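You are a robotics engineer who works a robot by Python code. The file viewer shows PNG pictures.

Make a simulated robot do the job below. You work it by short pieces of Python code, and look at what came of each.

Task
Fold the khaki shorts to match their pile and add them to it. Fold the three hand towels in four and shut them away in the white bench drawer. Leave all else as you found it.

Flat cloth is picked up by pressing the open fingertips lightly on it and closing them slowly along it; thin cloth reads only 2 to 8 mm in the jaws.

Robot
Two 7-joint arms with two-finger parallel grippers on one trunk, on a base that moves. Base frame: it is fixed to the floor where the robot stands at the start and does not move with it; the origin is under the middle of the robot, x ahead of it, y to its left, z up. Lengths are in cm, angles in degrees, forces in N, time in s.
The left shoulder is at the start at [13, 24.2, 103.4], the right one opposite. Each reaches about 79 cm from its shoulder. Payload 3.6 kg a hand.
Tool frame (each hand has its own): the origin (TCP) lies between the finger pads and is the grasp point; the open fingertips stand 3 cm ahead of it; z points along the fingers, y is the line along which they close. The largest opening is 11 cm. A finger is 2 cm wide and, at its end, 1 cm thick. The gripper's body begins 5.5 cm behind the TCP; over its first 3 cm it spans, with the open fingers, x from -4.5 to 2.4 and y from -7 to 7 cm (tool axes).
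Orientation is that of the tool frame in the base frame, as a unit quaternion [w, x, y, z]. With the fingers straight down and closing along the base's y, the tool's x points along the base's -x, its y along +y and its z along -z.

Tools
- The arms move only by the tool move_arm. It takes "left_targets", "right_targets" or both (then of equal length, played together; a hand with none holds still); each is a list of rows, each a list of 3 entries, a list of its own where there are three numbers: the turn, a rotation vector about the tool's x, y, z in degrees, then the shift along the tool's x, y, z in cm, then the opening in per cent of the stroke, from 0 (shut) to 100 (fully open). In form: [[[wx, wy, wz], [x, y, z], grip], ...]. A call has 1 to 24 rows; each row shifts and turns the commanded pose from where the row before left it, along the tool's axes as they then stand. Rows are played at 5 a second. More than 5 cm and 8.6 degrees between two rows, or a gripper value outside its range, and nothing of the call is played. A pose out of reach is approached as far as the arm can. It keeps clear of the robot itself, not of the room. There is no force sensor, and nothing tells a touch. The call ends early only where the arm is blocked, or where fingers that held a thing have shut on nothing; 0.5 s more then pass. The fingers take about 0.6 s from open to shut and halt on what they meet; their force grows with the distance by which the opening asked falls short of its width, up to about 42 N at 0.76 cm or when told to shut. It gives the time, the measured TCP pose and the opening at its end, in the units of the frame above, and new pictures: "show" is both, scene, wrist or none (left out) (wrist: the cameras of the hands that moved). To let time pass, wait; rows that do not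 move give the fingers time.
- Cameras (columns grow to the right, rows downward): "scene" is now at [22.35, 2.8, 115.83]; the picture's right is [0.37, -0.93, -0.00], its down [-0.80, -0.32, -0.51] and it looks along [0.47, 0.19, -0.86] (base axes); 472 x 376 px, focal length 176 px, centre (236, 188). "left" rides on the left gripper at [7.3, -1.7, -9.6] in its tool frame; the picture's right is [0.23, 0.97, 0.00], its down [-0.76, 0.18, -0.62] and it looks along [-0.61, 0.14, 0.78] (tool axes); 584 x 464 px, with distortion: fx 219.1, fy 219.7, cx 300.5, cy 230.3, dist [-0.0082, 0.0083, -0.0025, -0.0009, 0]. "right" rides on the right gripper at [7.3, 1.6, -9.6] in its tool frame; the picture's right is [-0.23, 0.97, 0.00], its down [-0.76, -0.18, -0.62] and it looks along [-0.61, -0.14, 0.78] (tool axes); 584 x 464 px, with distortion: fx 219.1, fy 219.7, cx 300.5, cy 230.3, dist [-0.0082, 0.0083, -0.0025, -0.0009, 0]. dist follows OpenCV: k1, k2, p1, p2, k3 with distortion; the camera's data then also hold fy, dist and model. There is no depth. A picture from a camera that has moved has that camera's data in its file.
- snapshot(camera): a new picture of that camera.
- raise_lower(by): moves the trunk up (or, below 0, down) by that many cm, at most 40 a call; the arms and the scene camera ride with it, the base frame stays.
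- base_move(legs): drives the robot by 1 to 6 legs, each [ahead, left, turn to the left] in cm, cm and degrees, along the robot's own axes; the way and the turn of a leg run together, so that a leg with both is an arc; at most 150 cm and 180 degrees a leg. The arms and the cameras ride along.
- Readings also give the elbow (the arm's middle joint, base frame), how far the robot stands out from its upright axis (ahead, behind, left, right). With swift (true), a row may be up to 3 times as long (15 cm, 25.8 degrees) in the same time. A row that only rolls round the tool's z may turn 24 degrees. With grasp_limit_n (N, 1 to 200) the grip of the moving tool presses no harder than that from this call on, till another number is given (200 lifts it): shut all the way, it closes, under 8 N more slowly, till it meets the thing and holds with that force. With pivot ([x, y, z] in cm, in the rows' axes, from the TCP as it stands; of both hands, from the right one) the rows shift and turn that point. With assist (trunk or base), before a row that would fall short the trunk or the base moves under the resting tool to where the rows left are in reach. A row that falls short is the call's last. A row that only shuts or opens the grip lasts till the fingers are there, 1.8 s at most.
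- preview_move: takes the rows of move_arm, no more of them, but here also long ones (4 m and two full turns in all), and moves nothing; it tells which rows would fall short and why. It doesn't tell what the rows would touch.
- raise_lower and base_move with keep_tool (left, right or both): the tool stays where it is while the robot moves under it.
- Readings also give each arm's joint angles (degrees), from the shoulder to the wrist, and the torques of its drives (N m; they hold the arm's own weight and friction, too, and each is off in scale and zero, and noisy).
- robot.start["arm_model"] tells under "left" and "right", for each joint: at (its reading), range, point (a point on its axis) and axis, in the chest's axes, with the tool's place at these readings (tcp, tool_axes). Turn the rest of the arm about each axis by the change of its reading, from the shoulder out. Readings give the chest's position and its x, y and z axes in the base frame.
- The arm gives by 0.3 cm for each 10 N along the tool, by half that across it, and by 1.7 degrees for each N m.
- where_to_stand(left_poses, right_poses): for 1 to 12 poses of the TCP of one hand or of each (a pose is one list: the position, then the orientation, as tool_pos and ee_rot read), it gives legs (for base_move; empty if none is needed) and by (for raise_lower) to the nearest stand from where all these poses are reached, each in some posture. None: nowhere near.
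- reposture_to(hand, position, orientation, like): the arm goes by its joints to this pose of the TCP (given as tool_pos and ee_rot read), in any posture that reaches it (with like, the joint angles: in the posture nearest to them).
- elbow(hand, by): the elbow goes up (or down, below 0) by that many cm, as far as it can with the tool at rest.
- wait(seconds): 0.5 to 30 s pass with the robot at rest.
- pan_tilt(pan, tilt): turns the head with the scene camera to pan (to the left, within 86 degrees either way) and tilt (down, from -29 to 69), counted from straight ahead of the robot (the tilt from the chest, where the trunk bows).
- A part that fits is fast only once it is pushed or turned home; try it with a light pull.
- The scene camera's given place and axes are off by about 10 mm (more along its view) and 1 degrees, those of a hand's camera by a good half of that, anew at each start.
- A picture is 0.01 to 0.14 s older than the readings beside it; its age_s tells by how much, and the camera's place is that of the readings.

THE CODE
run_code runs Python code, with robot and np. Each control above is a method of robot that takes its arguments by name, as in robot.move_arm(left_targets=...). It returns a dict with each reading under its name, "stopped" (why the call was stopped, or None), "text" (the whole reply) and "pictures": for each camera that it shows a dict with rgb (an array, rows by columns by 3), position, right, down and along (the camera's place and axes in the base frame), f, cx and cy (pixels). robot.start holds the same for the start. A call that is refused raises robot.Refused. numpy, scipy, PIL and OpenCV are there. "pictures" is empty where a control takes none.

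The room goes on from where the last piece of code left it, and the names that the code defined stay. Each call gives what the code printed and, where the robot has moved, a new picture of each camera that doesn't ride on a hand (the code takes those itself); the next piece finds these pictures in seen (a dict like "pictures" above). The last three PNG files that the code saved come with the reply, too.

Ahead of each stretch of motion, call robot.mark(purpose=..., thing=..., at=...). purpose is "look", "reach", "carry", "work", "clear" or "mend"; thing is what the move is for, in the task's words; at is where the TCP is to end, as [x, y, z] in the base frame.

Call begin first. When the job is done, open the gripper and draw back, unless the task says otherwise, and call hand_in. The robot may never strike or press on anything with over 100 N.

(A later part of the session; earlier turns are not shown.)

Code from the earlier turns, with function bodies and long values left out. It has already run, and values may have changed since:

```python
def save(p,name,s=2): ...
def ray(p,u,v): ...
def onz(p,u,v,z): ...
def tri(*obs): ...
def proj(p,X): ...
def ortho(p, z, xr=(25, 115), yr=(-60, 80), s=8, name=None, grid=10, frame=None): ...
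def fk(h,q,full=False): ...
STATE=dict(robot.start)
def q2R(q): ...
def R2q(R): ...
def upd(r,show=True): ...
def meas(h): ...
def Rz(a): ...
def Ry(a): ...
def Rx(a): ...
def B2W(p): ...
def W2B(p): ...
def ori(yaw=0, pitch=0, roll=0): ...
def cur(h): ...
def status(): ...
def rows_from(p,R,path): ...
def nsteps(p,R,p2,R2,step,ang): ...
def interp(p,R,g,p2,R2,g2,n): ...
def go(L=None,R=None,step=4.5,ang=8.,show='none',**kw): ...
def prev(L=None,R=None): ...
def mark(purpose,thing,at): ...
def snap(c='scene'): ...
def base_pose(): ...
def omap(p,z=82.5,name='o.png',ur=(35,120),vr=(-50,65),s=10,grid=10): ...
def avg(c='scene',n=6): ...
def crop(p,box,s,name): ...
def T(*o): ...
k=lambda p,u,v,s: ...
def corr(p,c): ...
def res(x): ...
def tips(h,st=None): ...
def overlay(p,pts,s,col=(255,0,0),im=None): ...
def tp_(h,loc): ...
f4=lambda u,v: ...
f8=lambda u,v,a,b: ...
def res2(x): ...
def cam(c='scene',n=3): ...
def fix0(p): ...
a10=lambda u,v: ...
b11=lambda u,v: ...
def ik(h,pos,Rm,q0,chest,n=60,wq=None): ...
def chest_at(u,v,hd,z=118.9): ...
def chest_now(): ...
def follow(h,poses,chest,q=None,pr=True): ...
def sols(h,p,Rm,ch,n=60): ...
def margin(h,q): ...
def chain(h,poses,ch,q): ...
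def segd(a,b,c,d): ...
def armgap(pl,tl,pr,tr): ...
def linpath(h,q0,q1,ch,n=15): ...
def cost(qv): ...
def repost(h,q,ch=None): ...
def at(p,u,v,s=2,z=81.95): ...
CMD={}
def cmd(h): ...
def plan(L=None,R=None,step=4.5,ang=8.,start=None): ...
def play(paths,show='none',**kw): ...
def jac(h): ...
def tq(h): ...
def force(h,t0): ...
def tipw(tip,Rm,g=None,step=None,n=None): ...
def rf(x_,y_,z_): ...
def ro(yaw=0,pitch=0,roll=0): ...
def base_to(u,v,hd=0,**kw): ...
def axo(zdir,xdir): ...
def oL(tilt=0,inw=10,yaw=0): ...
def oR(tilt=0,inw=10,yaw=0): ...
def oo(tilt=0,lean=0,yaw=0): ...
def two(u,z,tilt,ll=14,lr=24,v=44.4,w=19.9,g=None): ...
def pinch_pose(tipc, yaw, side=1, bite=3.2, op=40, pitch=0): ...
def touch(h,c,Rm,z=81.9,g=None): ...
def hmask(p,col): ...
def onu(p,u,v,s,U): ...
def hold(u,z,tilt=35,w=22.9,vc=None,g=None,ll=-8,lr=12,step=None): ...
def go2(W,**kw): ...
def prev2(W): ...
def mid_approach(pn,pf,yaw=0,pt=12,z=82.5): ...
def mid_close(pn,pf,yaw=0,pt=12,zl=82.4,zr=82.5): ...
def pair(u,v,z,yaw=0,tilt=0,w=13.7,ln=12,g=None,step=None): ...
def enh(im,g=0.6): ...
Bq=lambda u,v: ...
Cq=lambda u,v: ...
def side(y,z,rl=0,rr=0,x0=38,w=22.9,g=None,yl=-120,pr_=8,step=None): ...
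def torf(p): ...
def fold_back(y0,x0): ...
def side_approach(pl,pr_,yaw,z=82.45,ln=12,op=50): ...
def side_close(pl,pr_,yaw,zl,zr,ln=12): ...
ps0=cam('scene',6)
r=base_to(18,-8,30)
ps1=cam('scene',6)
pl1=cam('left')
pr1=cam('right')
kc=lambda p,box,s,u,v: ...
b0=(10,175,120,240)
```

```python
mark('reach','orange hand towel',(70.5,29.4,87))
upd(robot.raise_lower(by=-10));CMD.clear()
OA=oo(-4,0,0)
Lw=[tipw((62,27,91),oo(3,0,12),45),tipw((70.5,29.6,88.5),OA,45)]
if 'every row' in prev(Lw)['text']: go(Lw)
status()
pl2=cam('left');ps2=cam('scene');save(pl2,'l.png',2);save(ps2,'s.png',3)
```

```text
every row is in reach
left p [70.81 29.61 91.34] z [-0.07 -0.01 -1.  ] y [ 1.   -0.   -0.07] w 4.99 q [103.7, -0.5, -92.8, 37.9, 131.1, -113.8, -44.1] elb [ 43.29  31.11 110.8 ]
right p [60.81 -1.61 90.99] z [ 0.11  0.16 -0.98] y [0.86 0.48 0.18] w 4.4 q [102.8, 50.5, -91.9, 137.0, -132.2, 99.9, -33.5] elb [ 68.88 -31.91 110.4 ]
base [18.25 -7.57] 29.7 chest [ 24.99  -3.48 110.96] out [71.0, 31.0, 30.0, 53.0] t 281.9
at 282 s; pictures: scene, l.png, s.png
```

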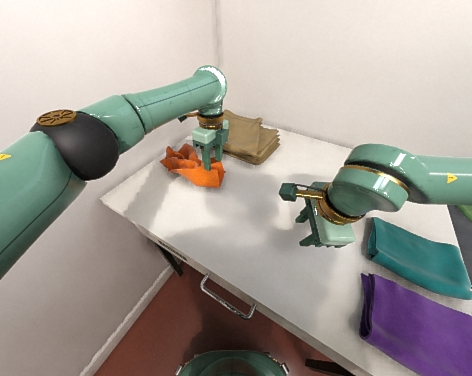

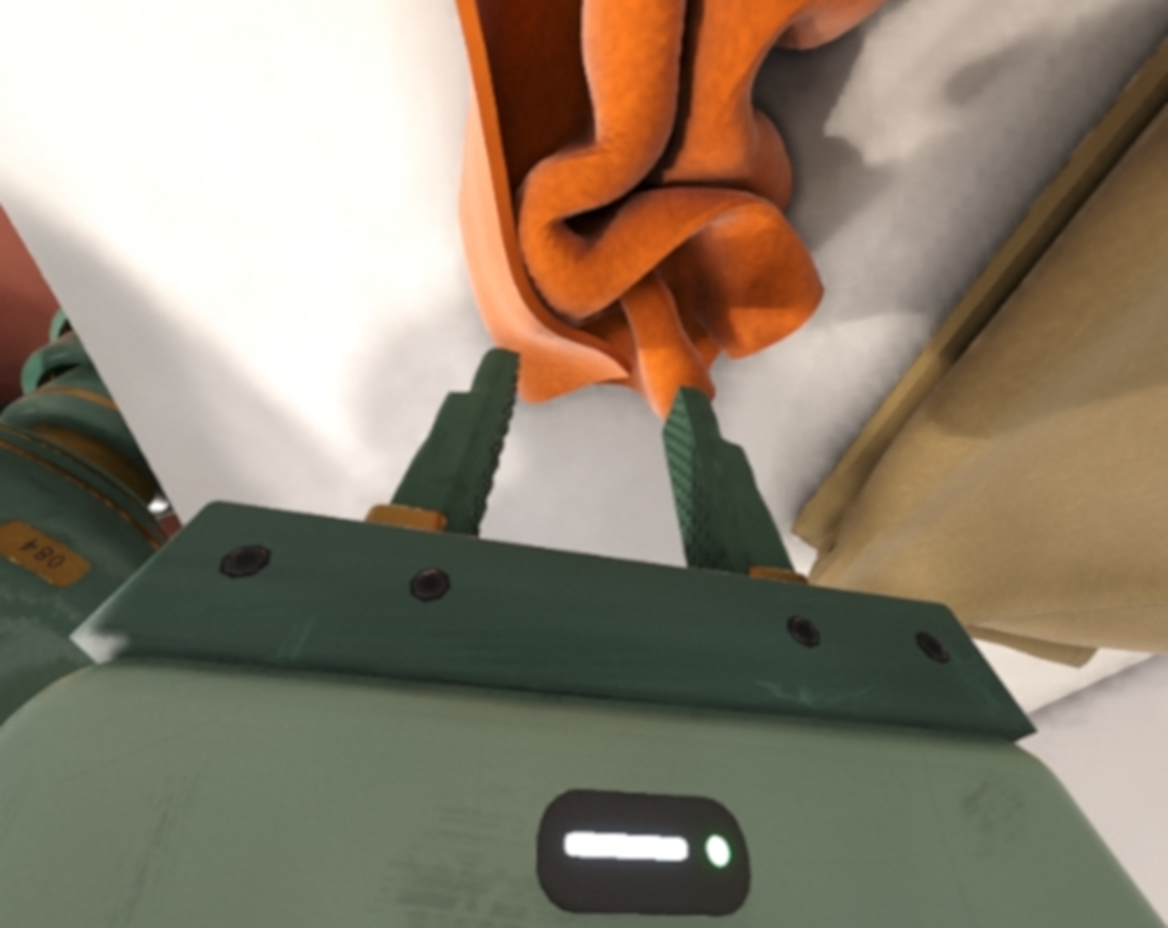

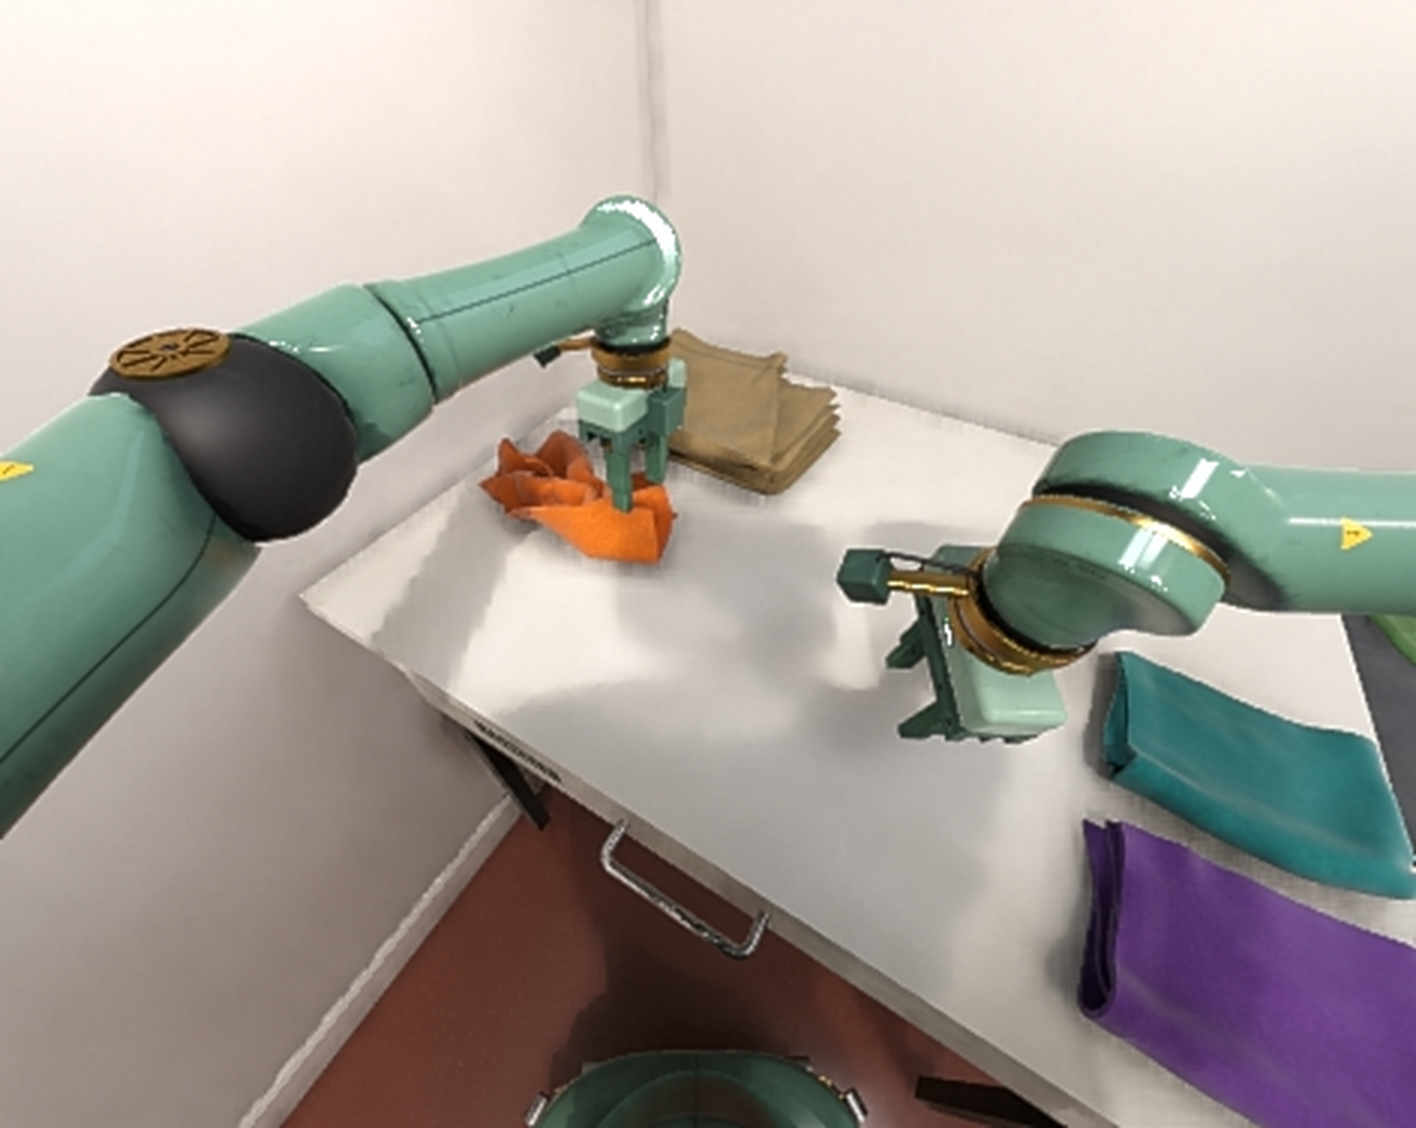

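```python
enh(crop(pl2,(220,70,420,230),6,'c1.png'),0.8).save('c1.png')
enh(crop(ps2,(190,145,235,195),20,'c2.png'),0.8).save('c2.png')
print('A',T(kc(ps0,b0,12,968,372),k(pl1,845,369,2),k(ps1,657,545,3),k(pl2,630,375,2)))
print('A2',T(k(pl1,845,369,2),k(pl2,630,375,2)))
b1=(360,80,520,220)
print('ridge end',T(kc(pl1,b1,8,570,965),k(pl2,685,425,2),kc(ps1,(185,150,240,205),18,665,450)))
for z in (84,85,86): print(z,at(pl2,655,300,2,z),at(pl2,680,380,2,z),at(pl2,580,320,2,z),at(pl2,520,300,2,z))
```

```text
A (array([71.58, 29.19, 85.28]), [0.28, 0.06, 0.41, 0.3])
A2 (array([71.78, 29.05, 85.2 ]), [0.11, 0.11])
ridge end (array([73.53, 28.93, 87.49]), [0.5, 0.44, 0.49])
84 [72.05 31.55 84.  ] [74.04 28.66 84.  ] [69.46 30.09 84.  ] [67.08 30.27 84.  ]
85 [71.93 31.86 85.  ] [73.8  29.14 85.  ] [69.5  30.49 85.  ] [67.26 30.66 85.  ]
86 [71.81 32.17 86.  ] [73.56 29.63 86.  ] [69.54 30.89 86.  ] [67.44 31.04 86.  ]
at 282 s; pictures: c1.png, c2.png
```

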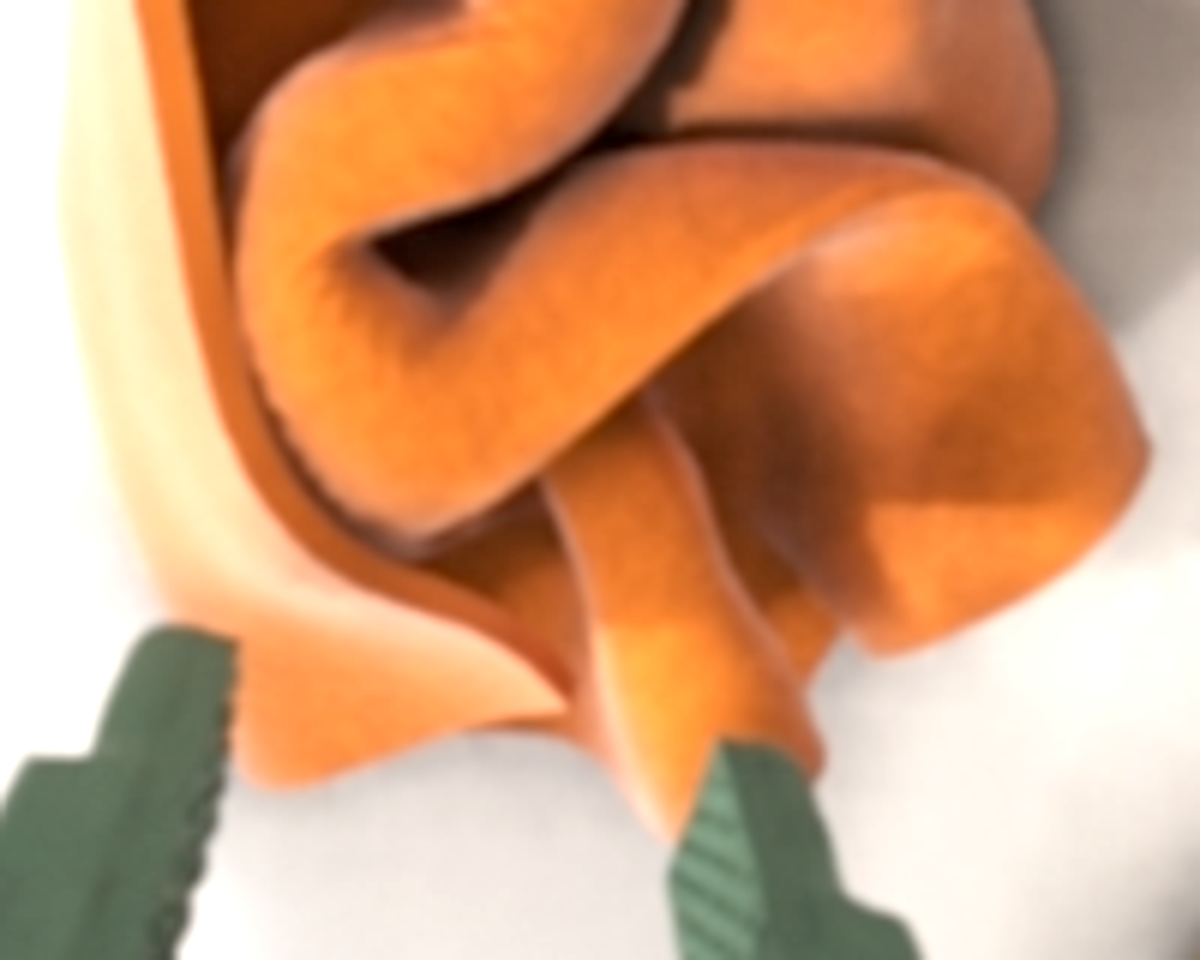

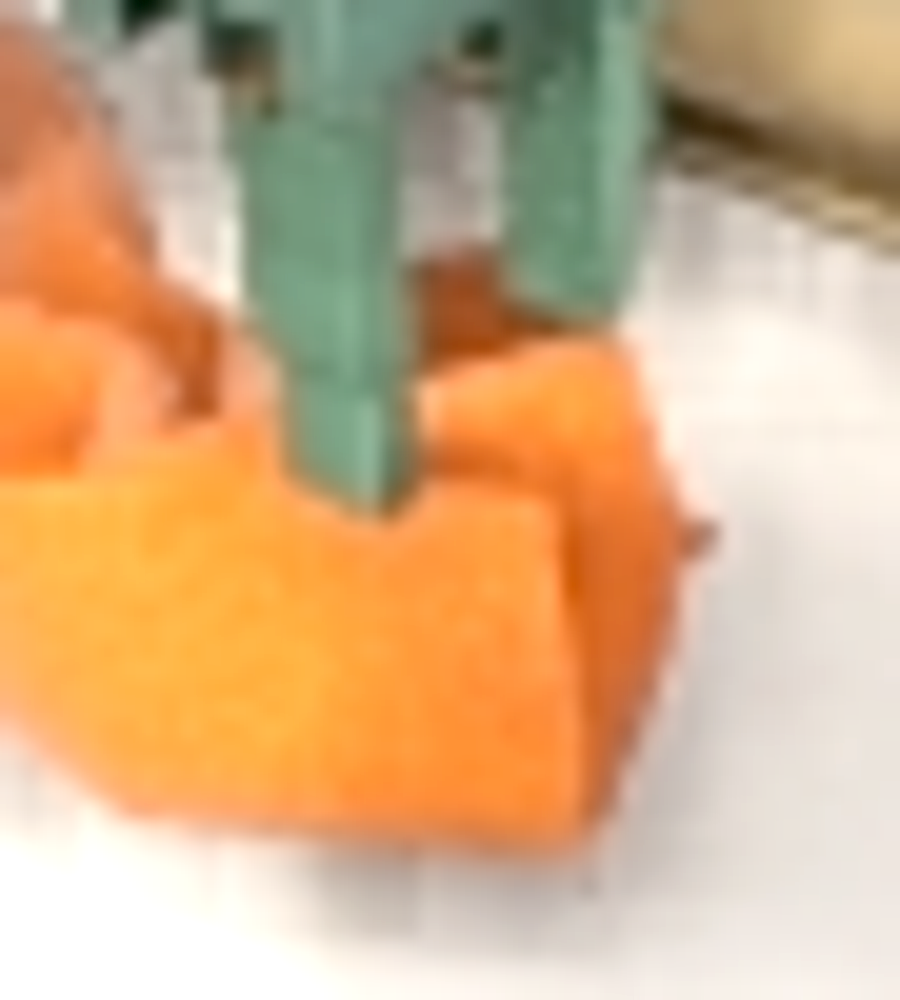

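```python
Lw=[tipw((68.8,29.3,86.4),OA,50),tipw((69.8,29.3,85.7),OA,50),tipw((69.8,29.3,84.2),OA,50)]
go(Lw,step=2)
pl3=cam('left');enh(crop(pl3,(200,90,420,260),5,'c1.png'),0.8).save('c1.png')
ps3=cam('scene');enh(crop(ps3,(190,145,235,195),20,'c2.png'),0.8).save('c2.png')
status()
```

```text
left p [70.08 29.34 86.98] z [-0.07 -0.01 -1.  ] y [ 1.   -0.   -0.07] w 5.5 q [99.4, 1.7, -93.2, 42.7, 125.8, -108.3, -44.3] elb [ 42.68  32.23 108.4 ]
right p [60.82 -1.63 90.98] z [ 0.11  0.16 -0.98] y [0.86 0.48 0.18] w 4.4 q [102.8, 50.5, -91.9, 137.0, -132.2, 99.9, -33.5] elb [ 68.88 -31.91 110.4 ]
base [18.25 -7.57] 29.7 chest [ 25.01  -3.51 110.97] out [70.0, 31.0, 30.0, 53.0] t 283.2
at 283 s; pictures: scene, c1.png, c2.png
```

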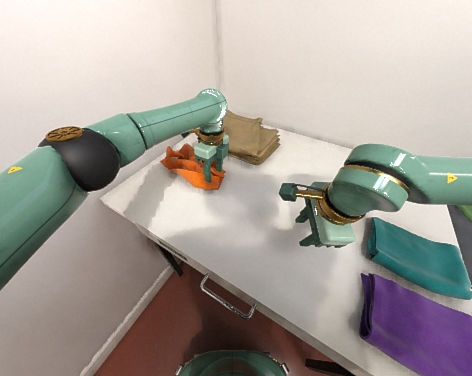

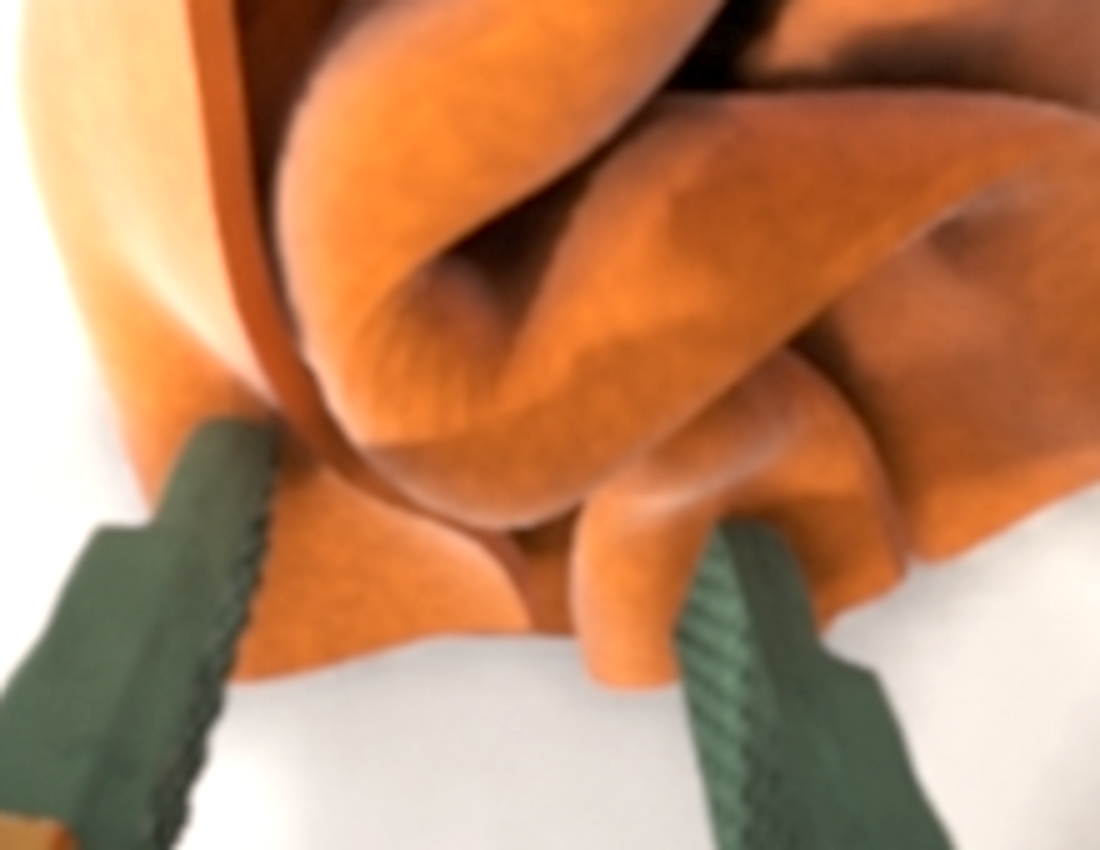

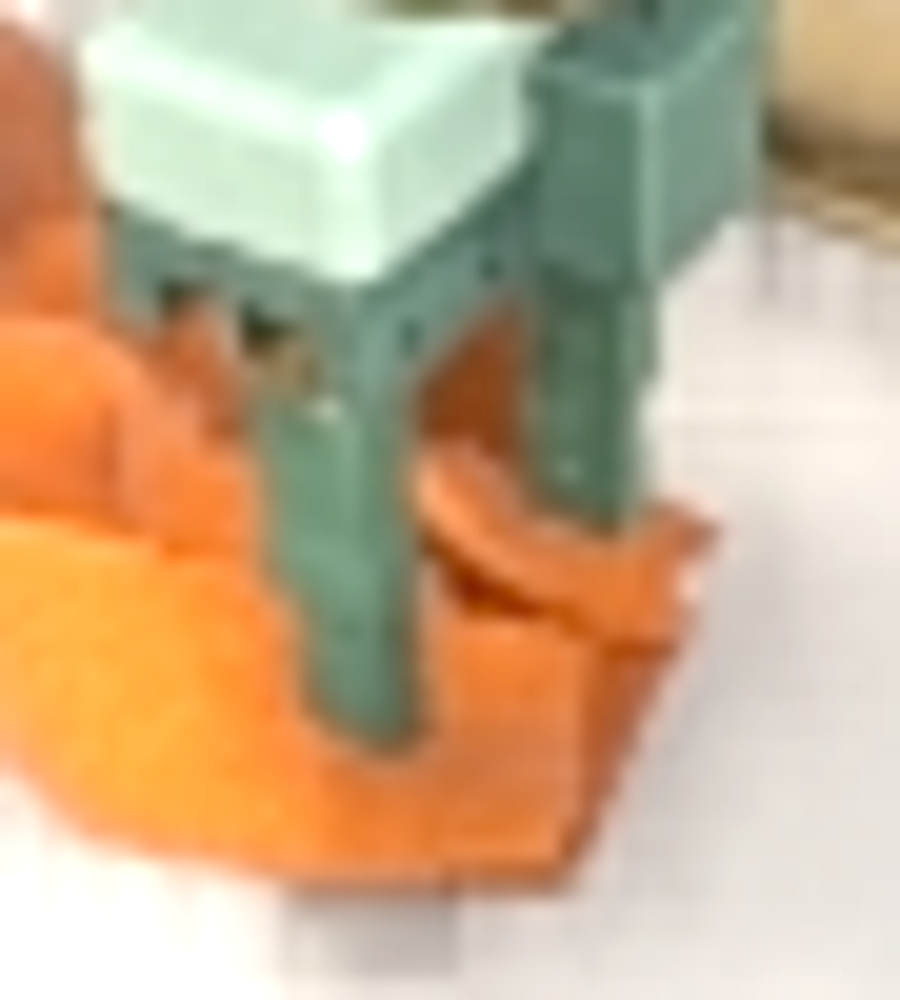

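```python
mark('mend','orange hand towel',(67,29,89.5))
Lw=[tipw((69.8,29.3,87.2),OA,50),tipw((66.9,28.9,86.9),OA,50)]
go(Lw,step=2.5)
pl3=cam('left');enh(crop(pl3,(200,90,420,260),5,'c1.png'),0.8).save('c1.png')
ps3=cam('scene');enh(crop(ps3,(190,145,235,195),20,'c2.png'),0.8).save('c2.png')
status()
```

```text
left p [67.13 28.95 89.67] z [-0.07 -0.01 -1.  ] y [ 1.   -0.   -0.07] w 5.5 q [103.6, 10.1, -95.1, 60.2, 129.7, -109.0, -35.0] elb [ 40.45  36.19 110.61]
right p [60.81 -1.63 90.97] z [ 0.11  0.16 -0.98] y [0.86 0.48 0.17] w 4.4 q [102.8, 50.6, -91.9, 137.0, -132.1, 99.9, -33.5] elb [ 68.88 -31.91 110.4 ]
base [18.25 -7.57] 29.7 chest [ 25.01  -3.48 110.94] out [68.0, 31.0, 34.0, 53.0] t 284.4
at 284 s; pictures: scene, c1.png, c2.png
```

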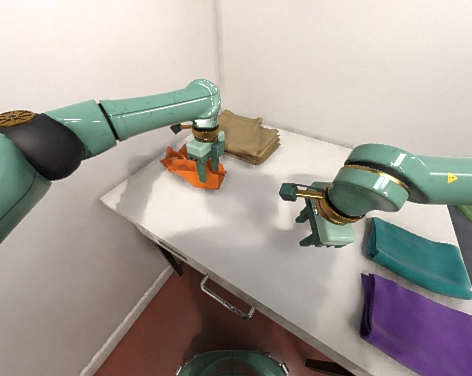

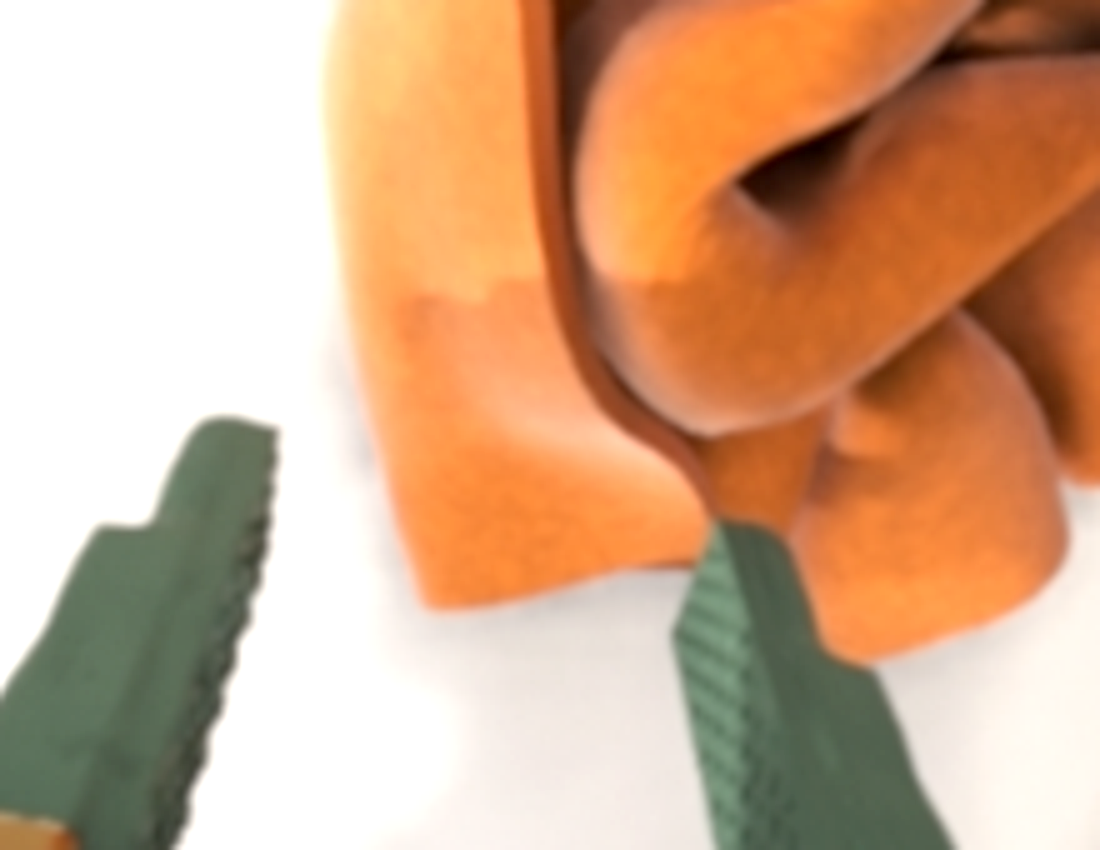

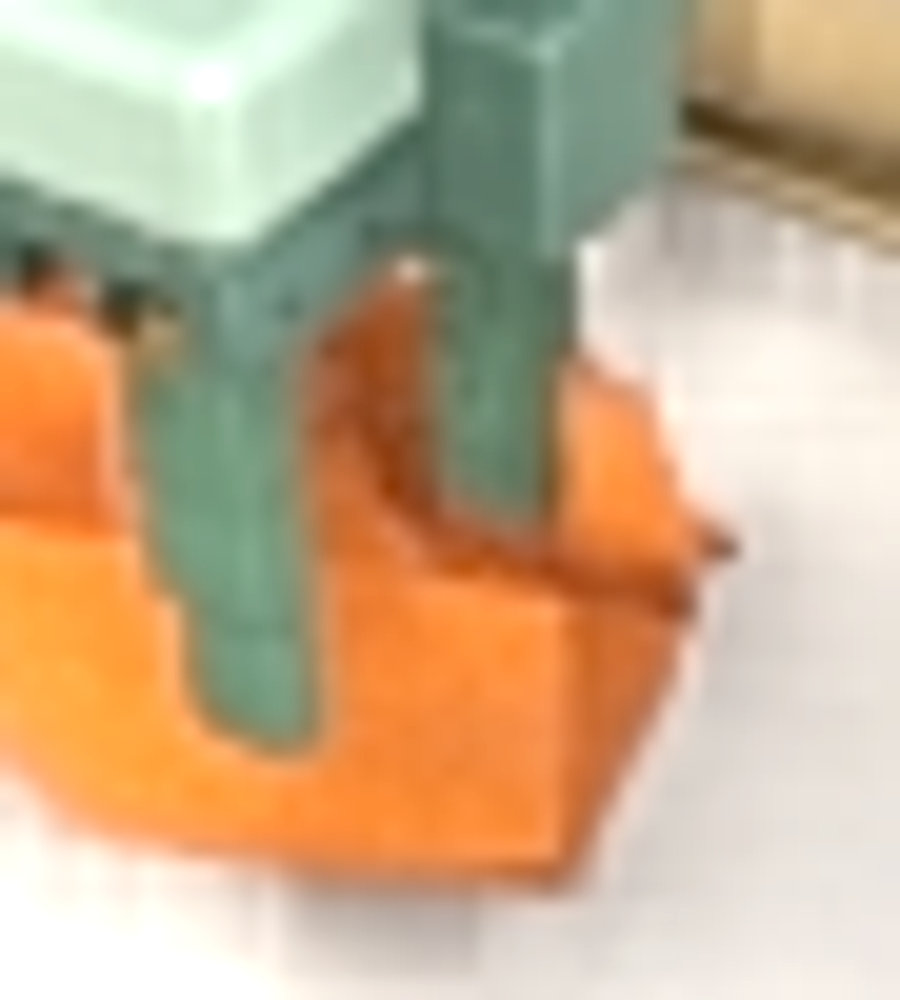

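```python
bl=(200,90,420,260);bs=(190,145,235,195)
print('A',T(kc(pl3,bl,5,728,560),kc(ps3,bs,20,568,598)))
print('ridge near end',T(kc(pl3,bl,5,835,655),kc(ps3,bs,20,697,590)))
for z in (83,84,85):
    print(z,[W2B(onz(*kc(pl3,bl,5,x,y),z)).round(1) for x,y in [(728,560),(800,520),(825,410),(715,437),(600,400)]])
```

```text
A (array([70.55, 28.24, 84.53]), [0.04, 0.04])
ridge near end (array([72.73, 26.87, 83.93]), [0.34, 0.34])
83 [array([71. , 27.4, 83. ]), array([71.9, 28.4, 83. ]), array([71.5, 30.2, 83. ]), array([70.1, 29.4, 83. ]), array([68.2, 29.5, 83. ])]
84 [array([70.7, 27.9, 84. ]), array([71.5, 28.9, 84. ]), array([71.2, 30.6, 84. ]), array([69.8, 29.8, 84. ]), array([68.1, 29.9, 84. ])]
85 [array([70.4, 28.5, 85. ]), array([71.2, 29.4, 85. ]), array([70.9, 31. , 85. ]), array([69.6, 30.2, 85. ]), array([68. , 30.3, 85. ])]
at 284 s; pictures: none, as the robot has not moved
```

```python
mark('reach','orange hand towel',(68.6,28.3,86.5))
Lw=[tipw((68.4,28.3,85.6),OA,45),tipw((68.6,28.3,83.7),OA,45)]
go(Lw,step=1.5)
pl3=cam('left');enh(crop(pl3,(200,90,420,260),5,'c1.png'),0.8).save('c1.png')
ps3=cam('scene');enh(crop(ps3,(190,145,235,195),20,'c2.png'),0.8).save('c2.png')
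print(cur('left')[0])
```

```text
[68.88 28.36 86.51]
at 286 s; pictures: scene, c1.png, c2.png
```

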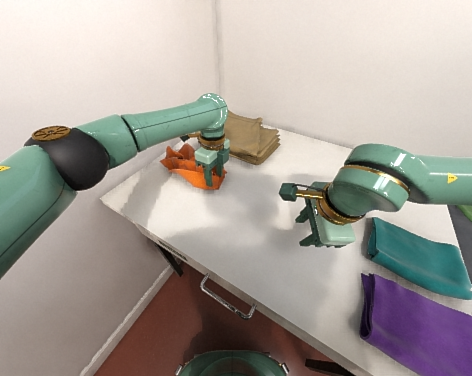

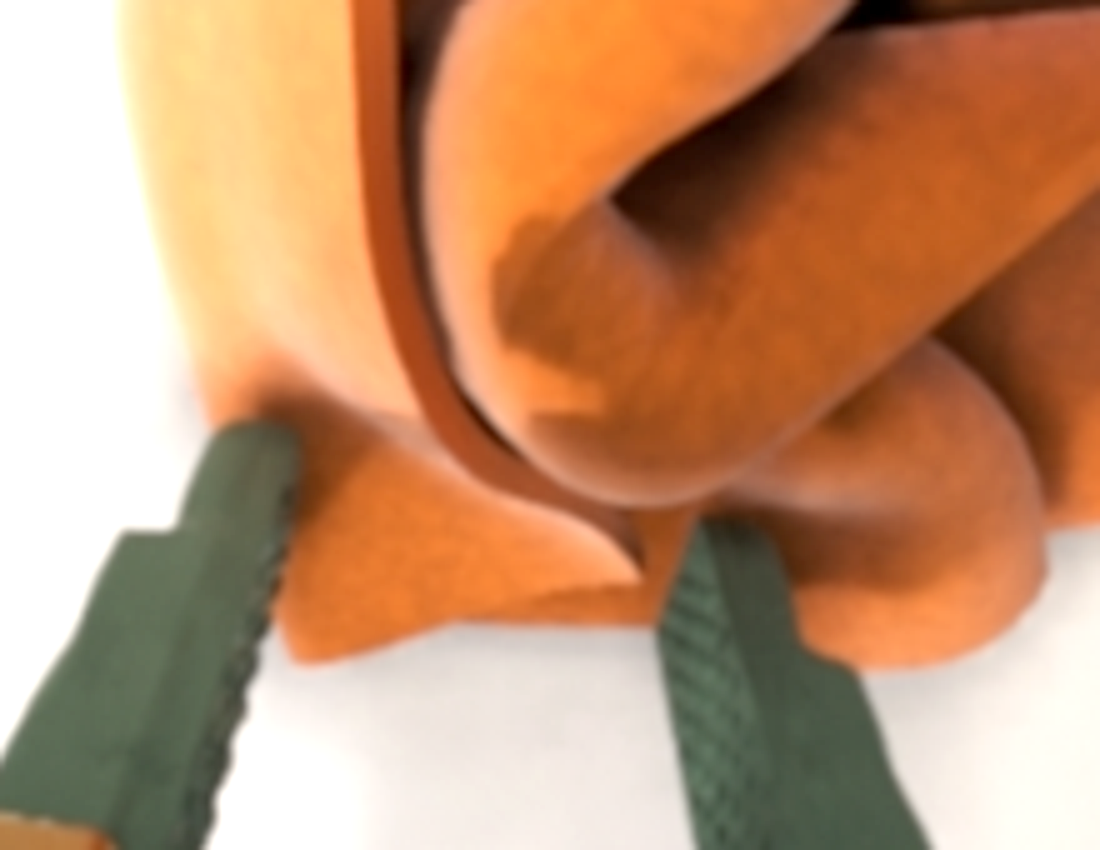

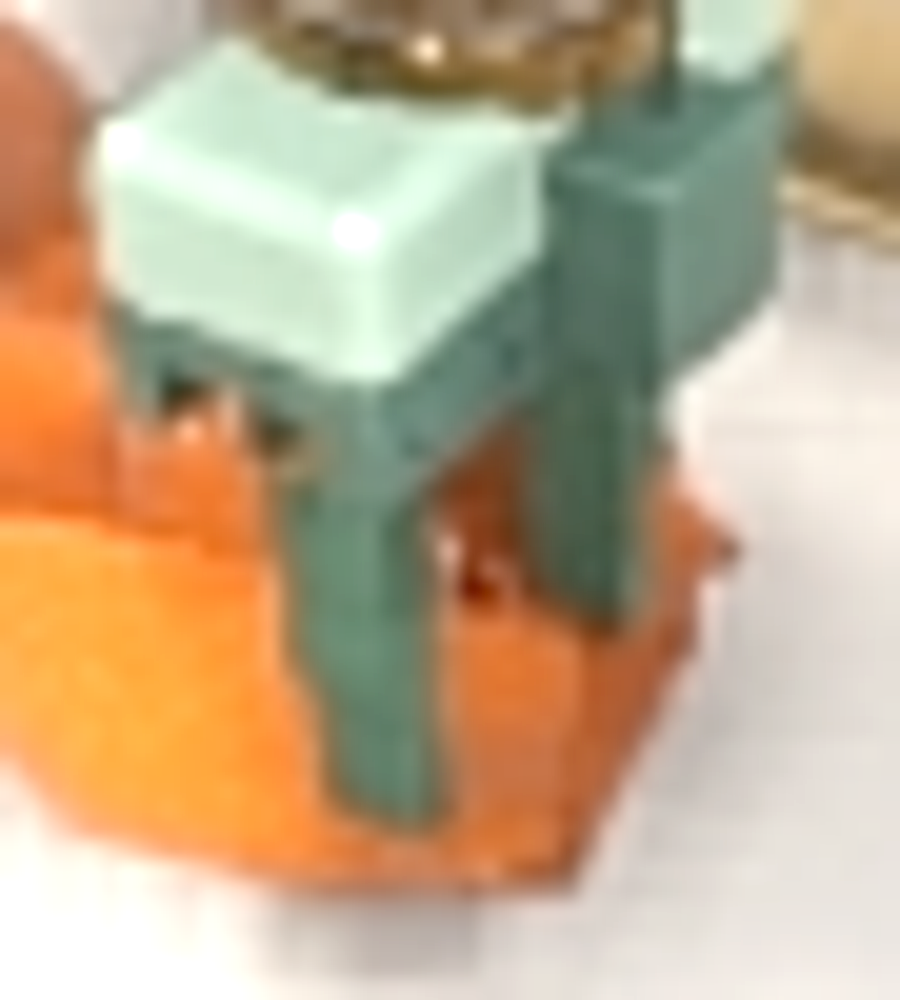

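```python
go([tipw((68.1,28.3,83.3),OA,0,None,7),(None,None,0,None,2)])
print(STATE['left_gripper_width'])
mark('work','orange hand towel',(62,25,90))
if STATE['left_gripper_width']>0.2:
    go([tipw((66,27.5,86),OA),tipw((61,25,87),oo(0,0,10))],step=3)
print(STATE['left_gripper_width'])
pl3=cam('left');save(pl3,'l.png',2)
ps3=cam('scene');save(ps3,'s.png',3)
```

```text
0.33
0.33
at 290 s; pictures: scene, l.png, s.png
```

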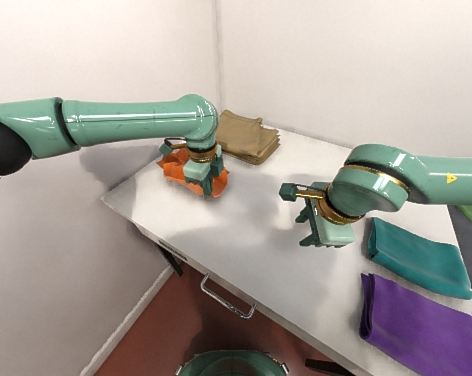

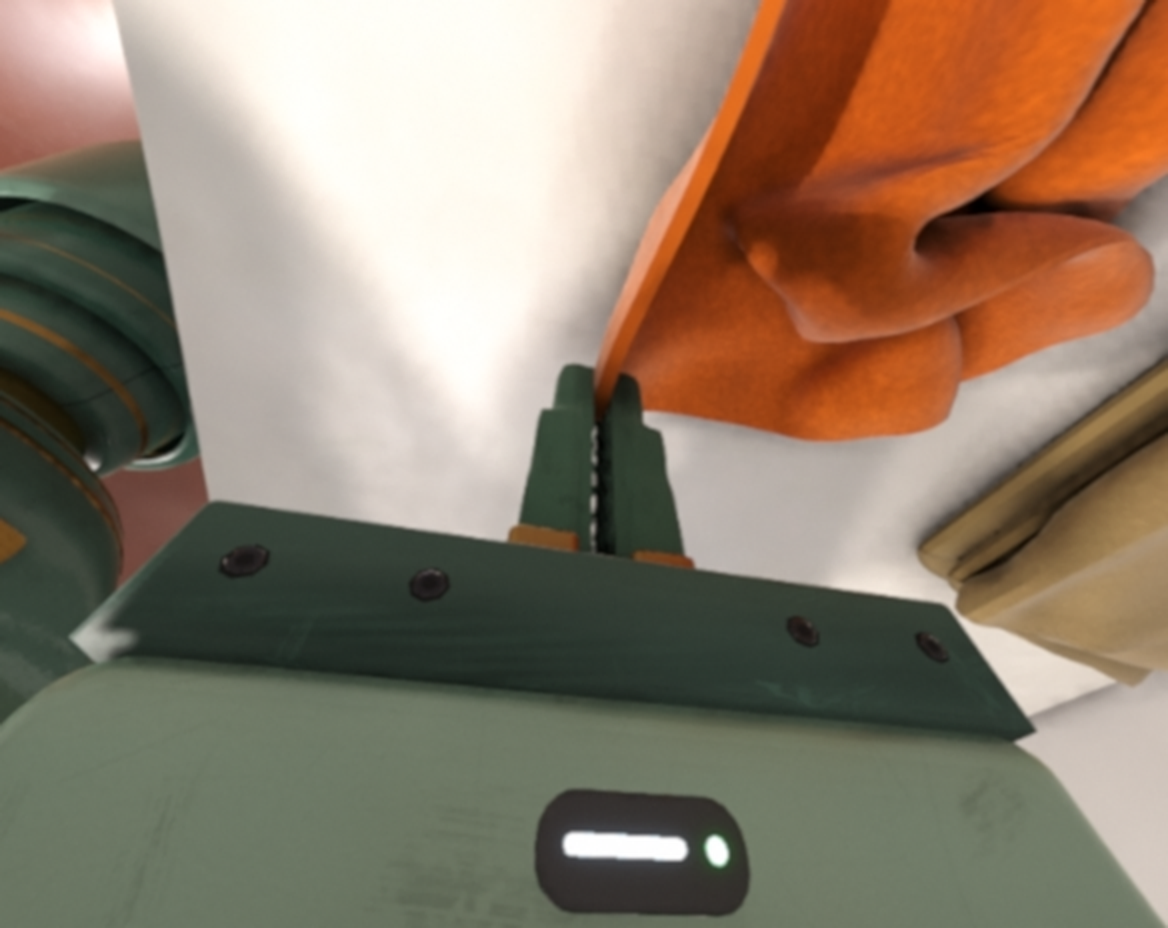

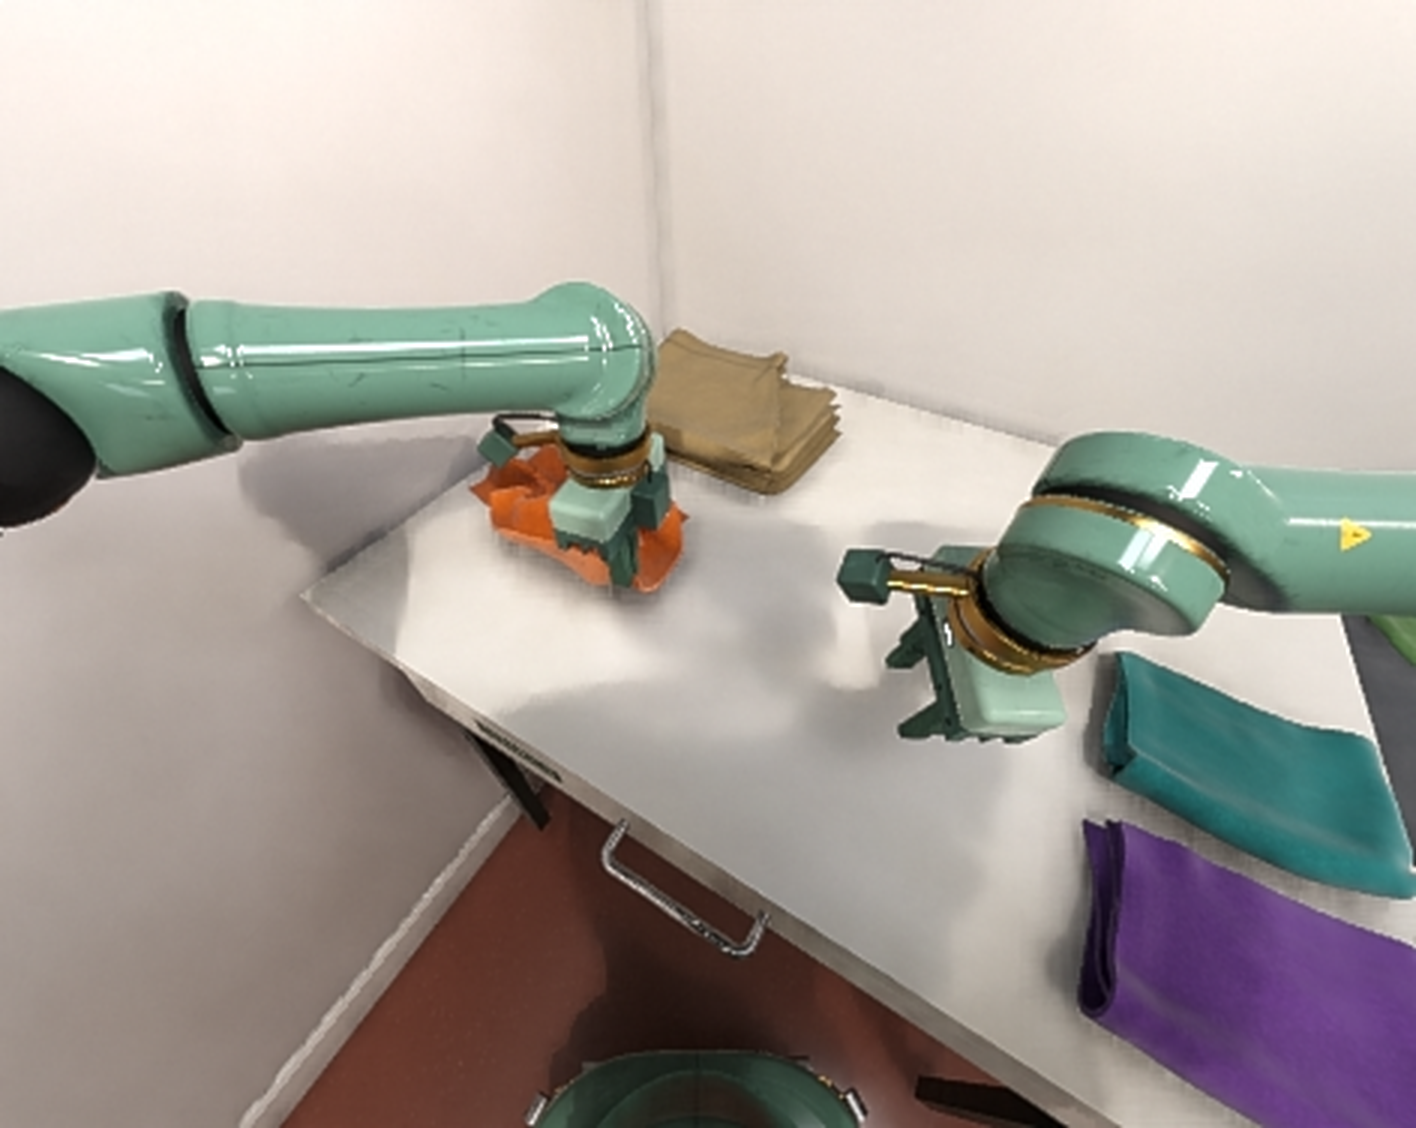

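```python
mark('work','orange hand towel',(49.5,6,89))
Lw=[tipw((54,18,86),oo(0,0,30)),tipw((49.5,6,86),oo(0,0,50))]
Rw=[tipw((65,-6,91),oo(10,5,30)),tipw((68,-7,93),oo(10,10,30))]
follow('left',[w[:2] for w in Lw],chest_now());follow('right',[w[:2] for w in Rw],chest_now())
if 'every row' in prev(Lw,Rw)['text']: go(Lw,Rw,step=3.5)
status()
pl3=cam('left');save(pl3,'l.png',2)
ps3=cam('scene');save(ps3,'s.png',3)
omap(ps3,82.3,'o.png',(40,100),(-10,60),16,5)
```

```text
left [54. 18. 89.] err 0.0 [ 112.   20. -105.  110.  121.  -91.   25.] elb [ 37.  40. 115.] sh-wr 39.4
left [49.5  6.  89. ] err 0.0 [ 118.    2. -107.  115.  121.  -82.   63.] elb [ 42.  32. 118.] sh-wr 37.1
right [64.68 -6.49 93.94] err 0.0 [ 108.   63.  -91.  136. -125.  100.  -48.] elb [ 66. -38. 112.] sh-wr 27.8
right [67.82 -7.71 95.91] err 0.0 [ 108.   69.  -88.  131. -117.   97.  -58.] elb [ 65. -41. 112.] sh-wr 30.4
every row is in reach
left p [49.59  6.   88.9 ] z [-0.01 -0.   -1.  ] y [ 0.64  0.76 -0.01] w 0.33 q [117.9, 2.0, -106.9, 114.8, 121.3, -82.1, 62.7] elb [ 41.93  32.03 117.8 ]
right p [67.8  -7.68 95.95] z [ 0.06  0.24 -0.97] y [0.85 0.49 0.18] w 4.4 q [107.6, 69.0, -86.9, 130.8, -117.5, 97.0, -58.3] elb [ 64.63 -41.03 111.91]
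base [18.25 -7.57] 29.7 chest [ 25.    -3.49 110.98] out [48.0, 31.0, 30.0, 59.0] t 292.2
at 293 s; pictures: scene, l.png, s.png, o.png
```

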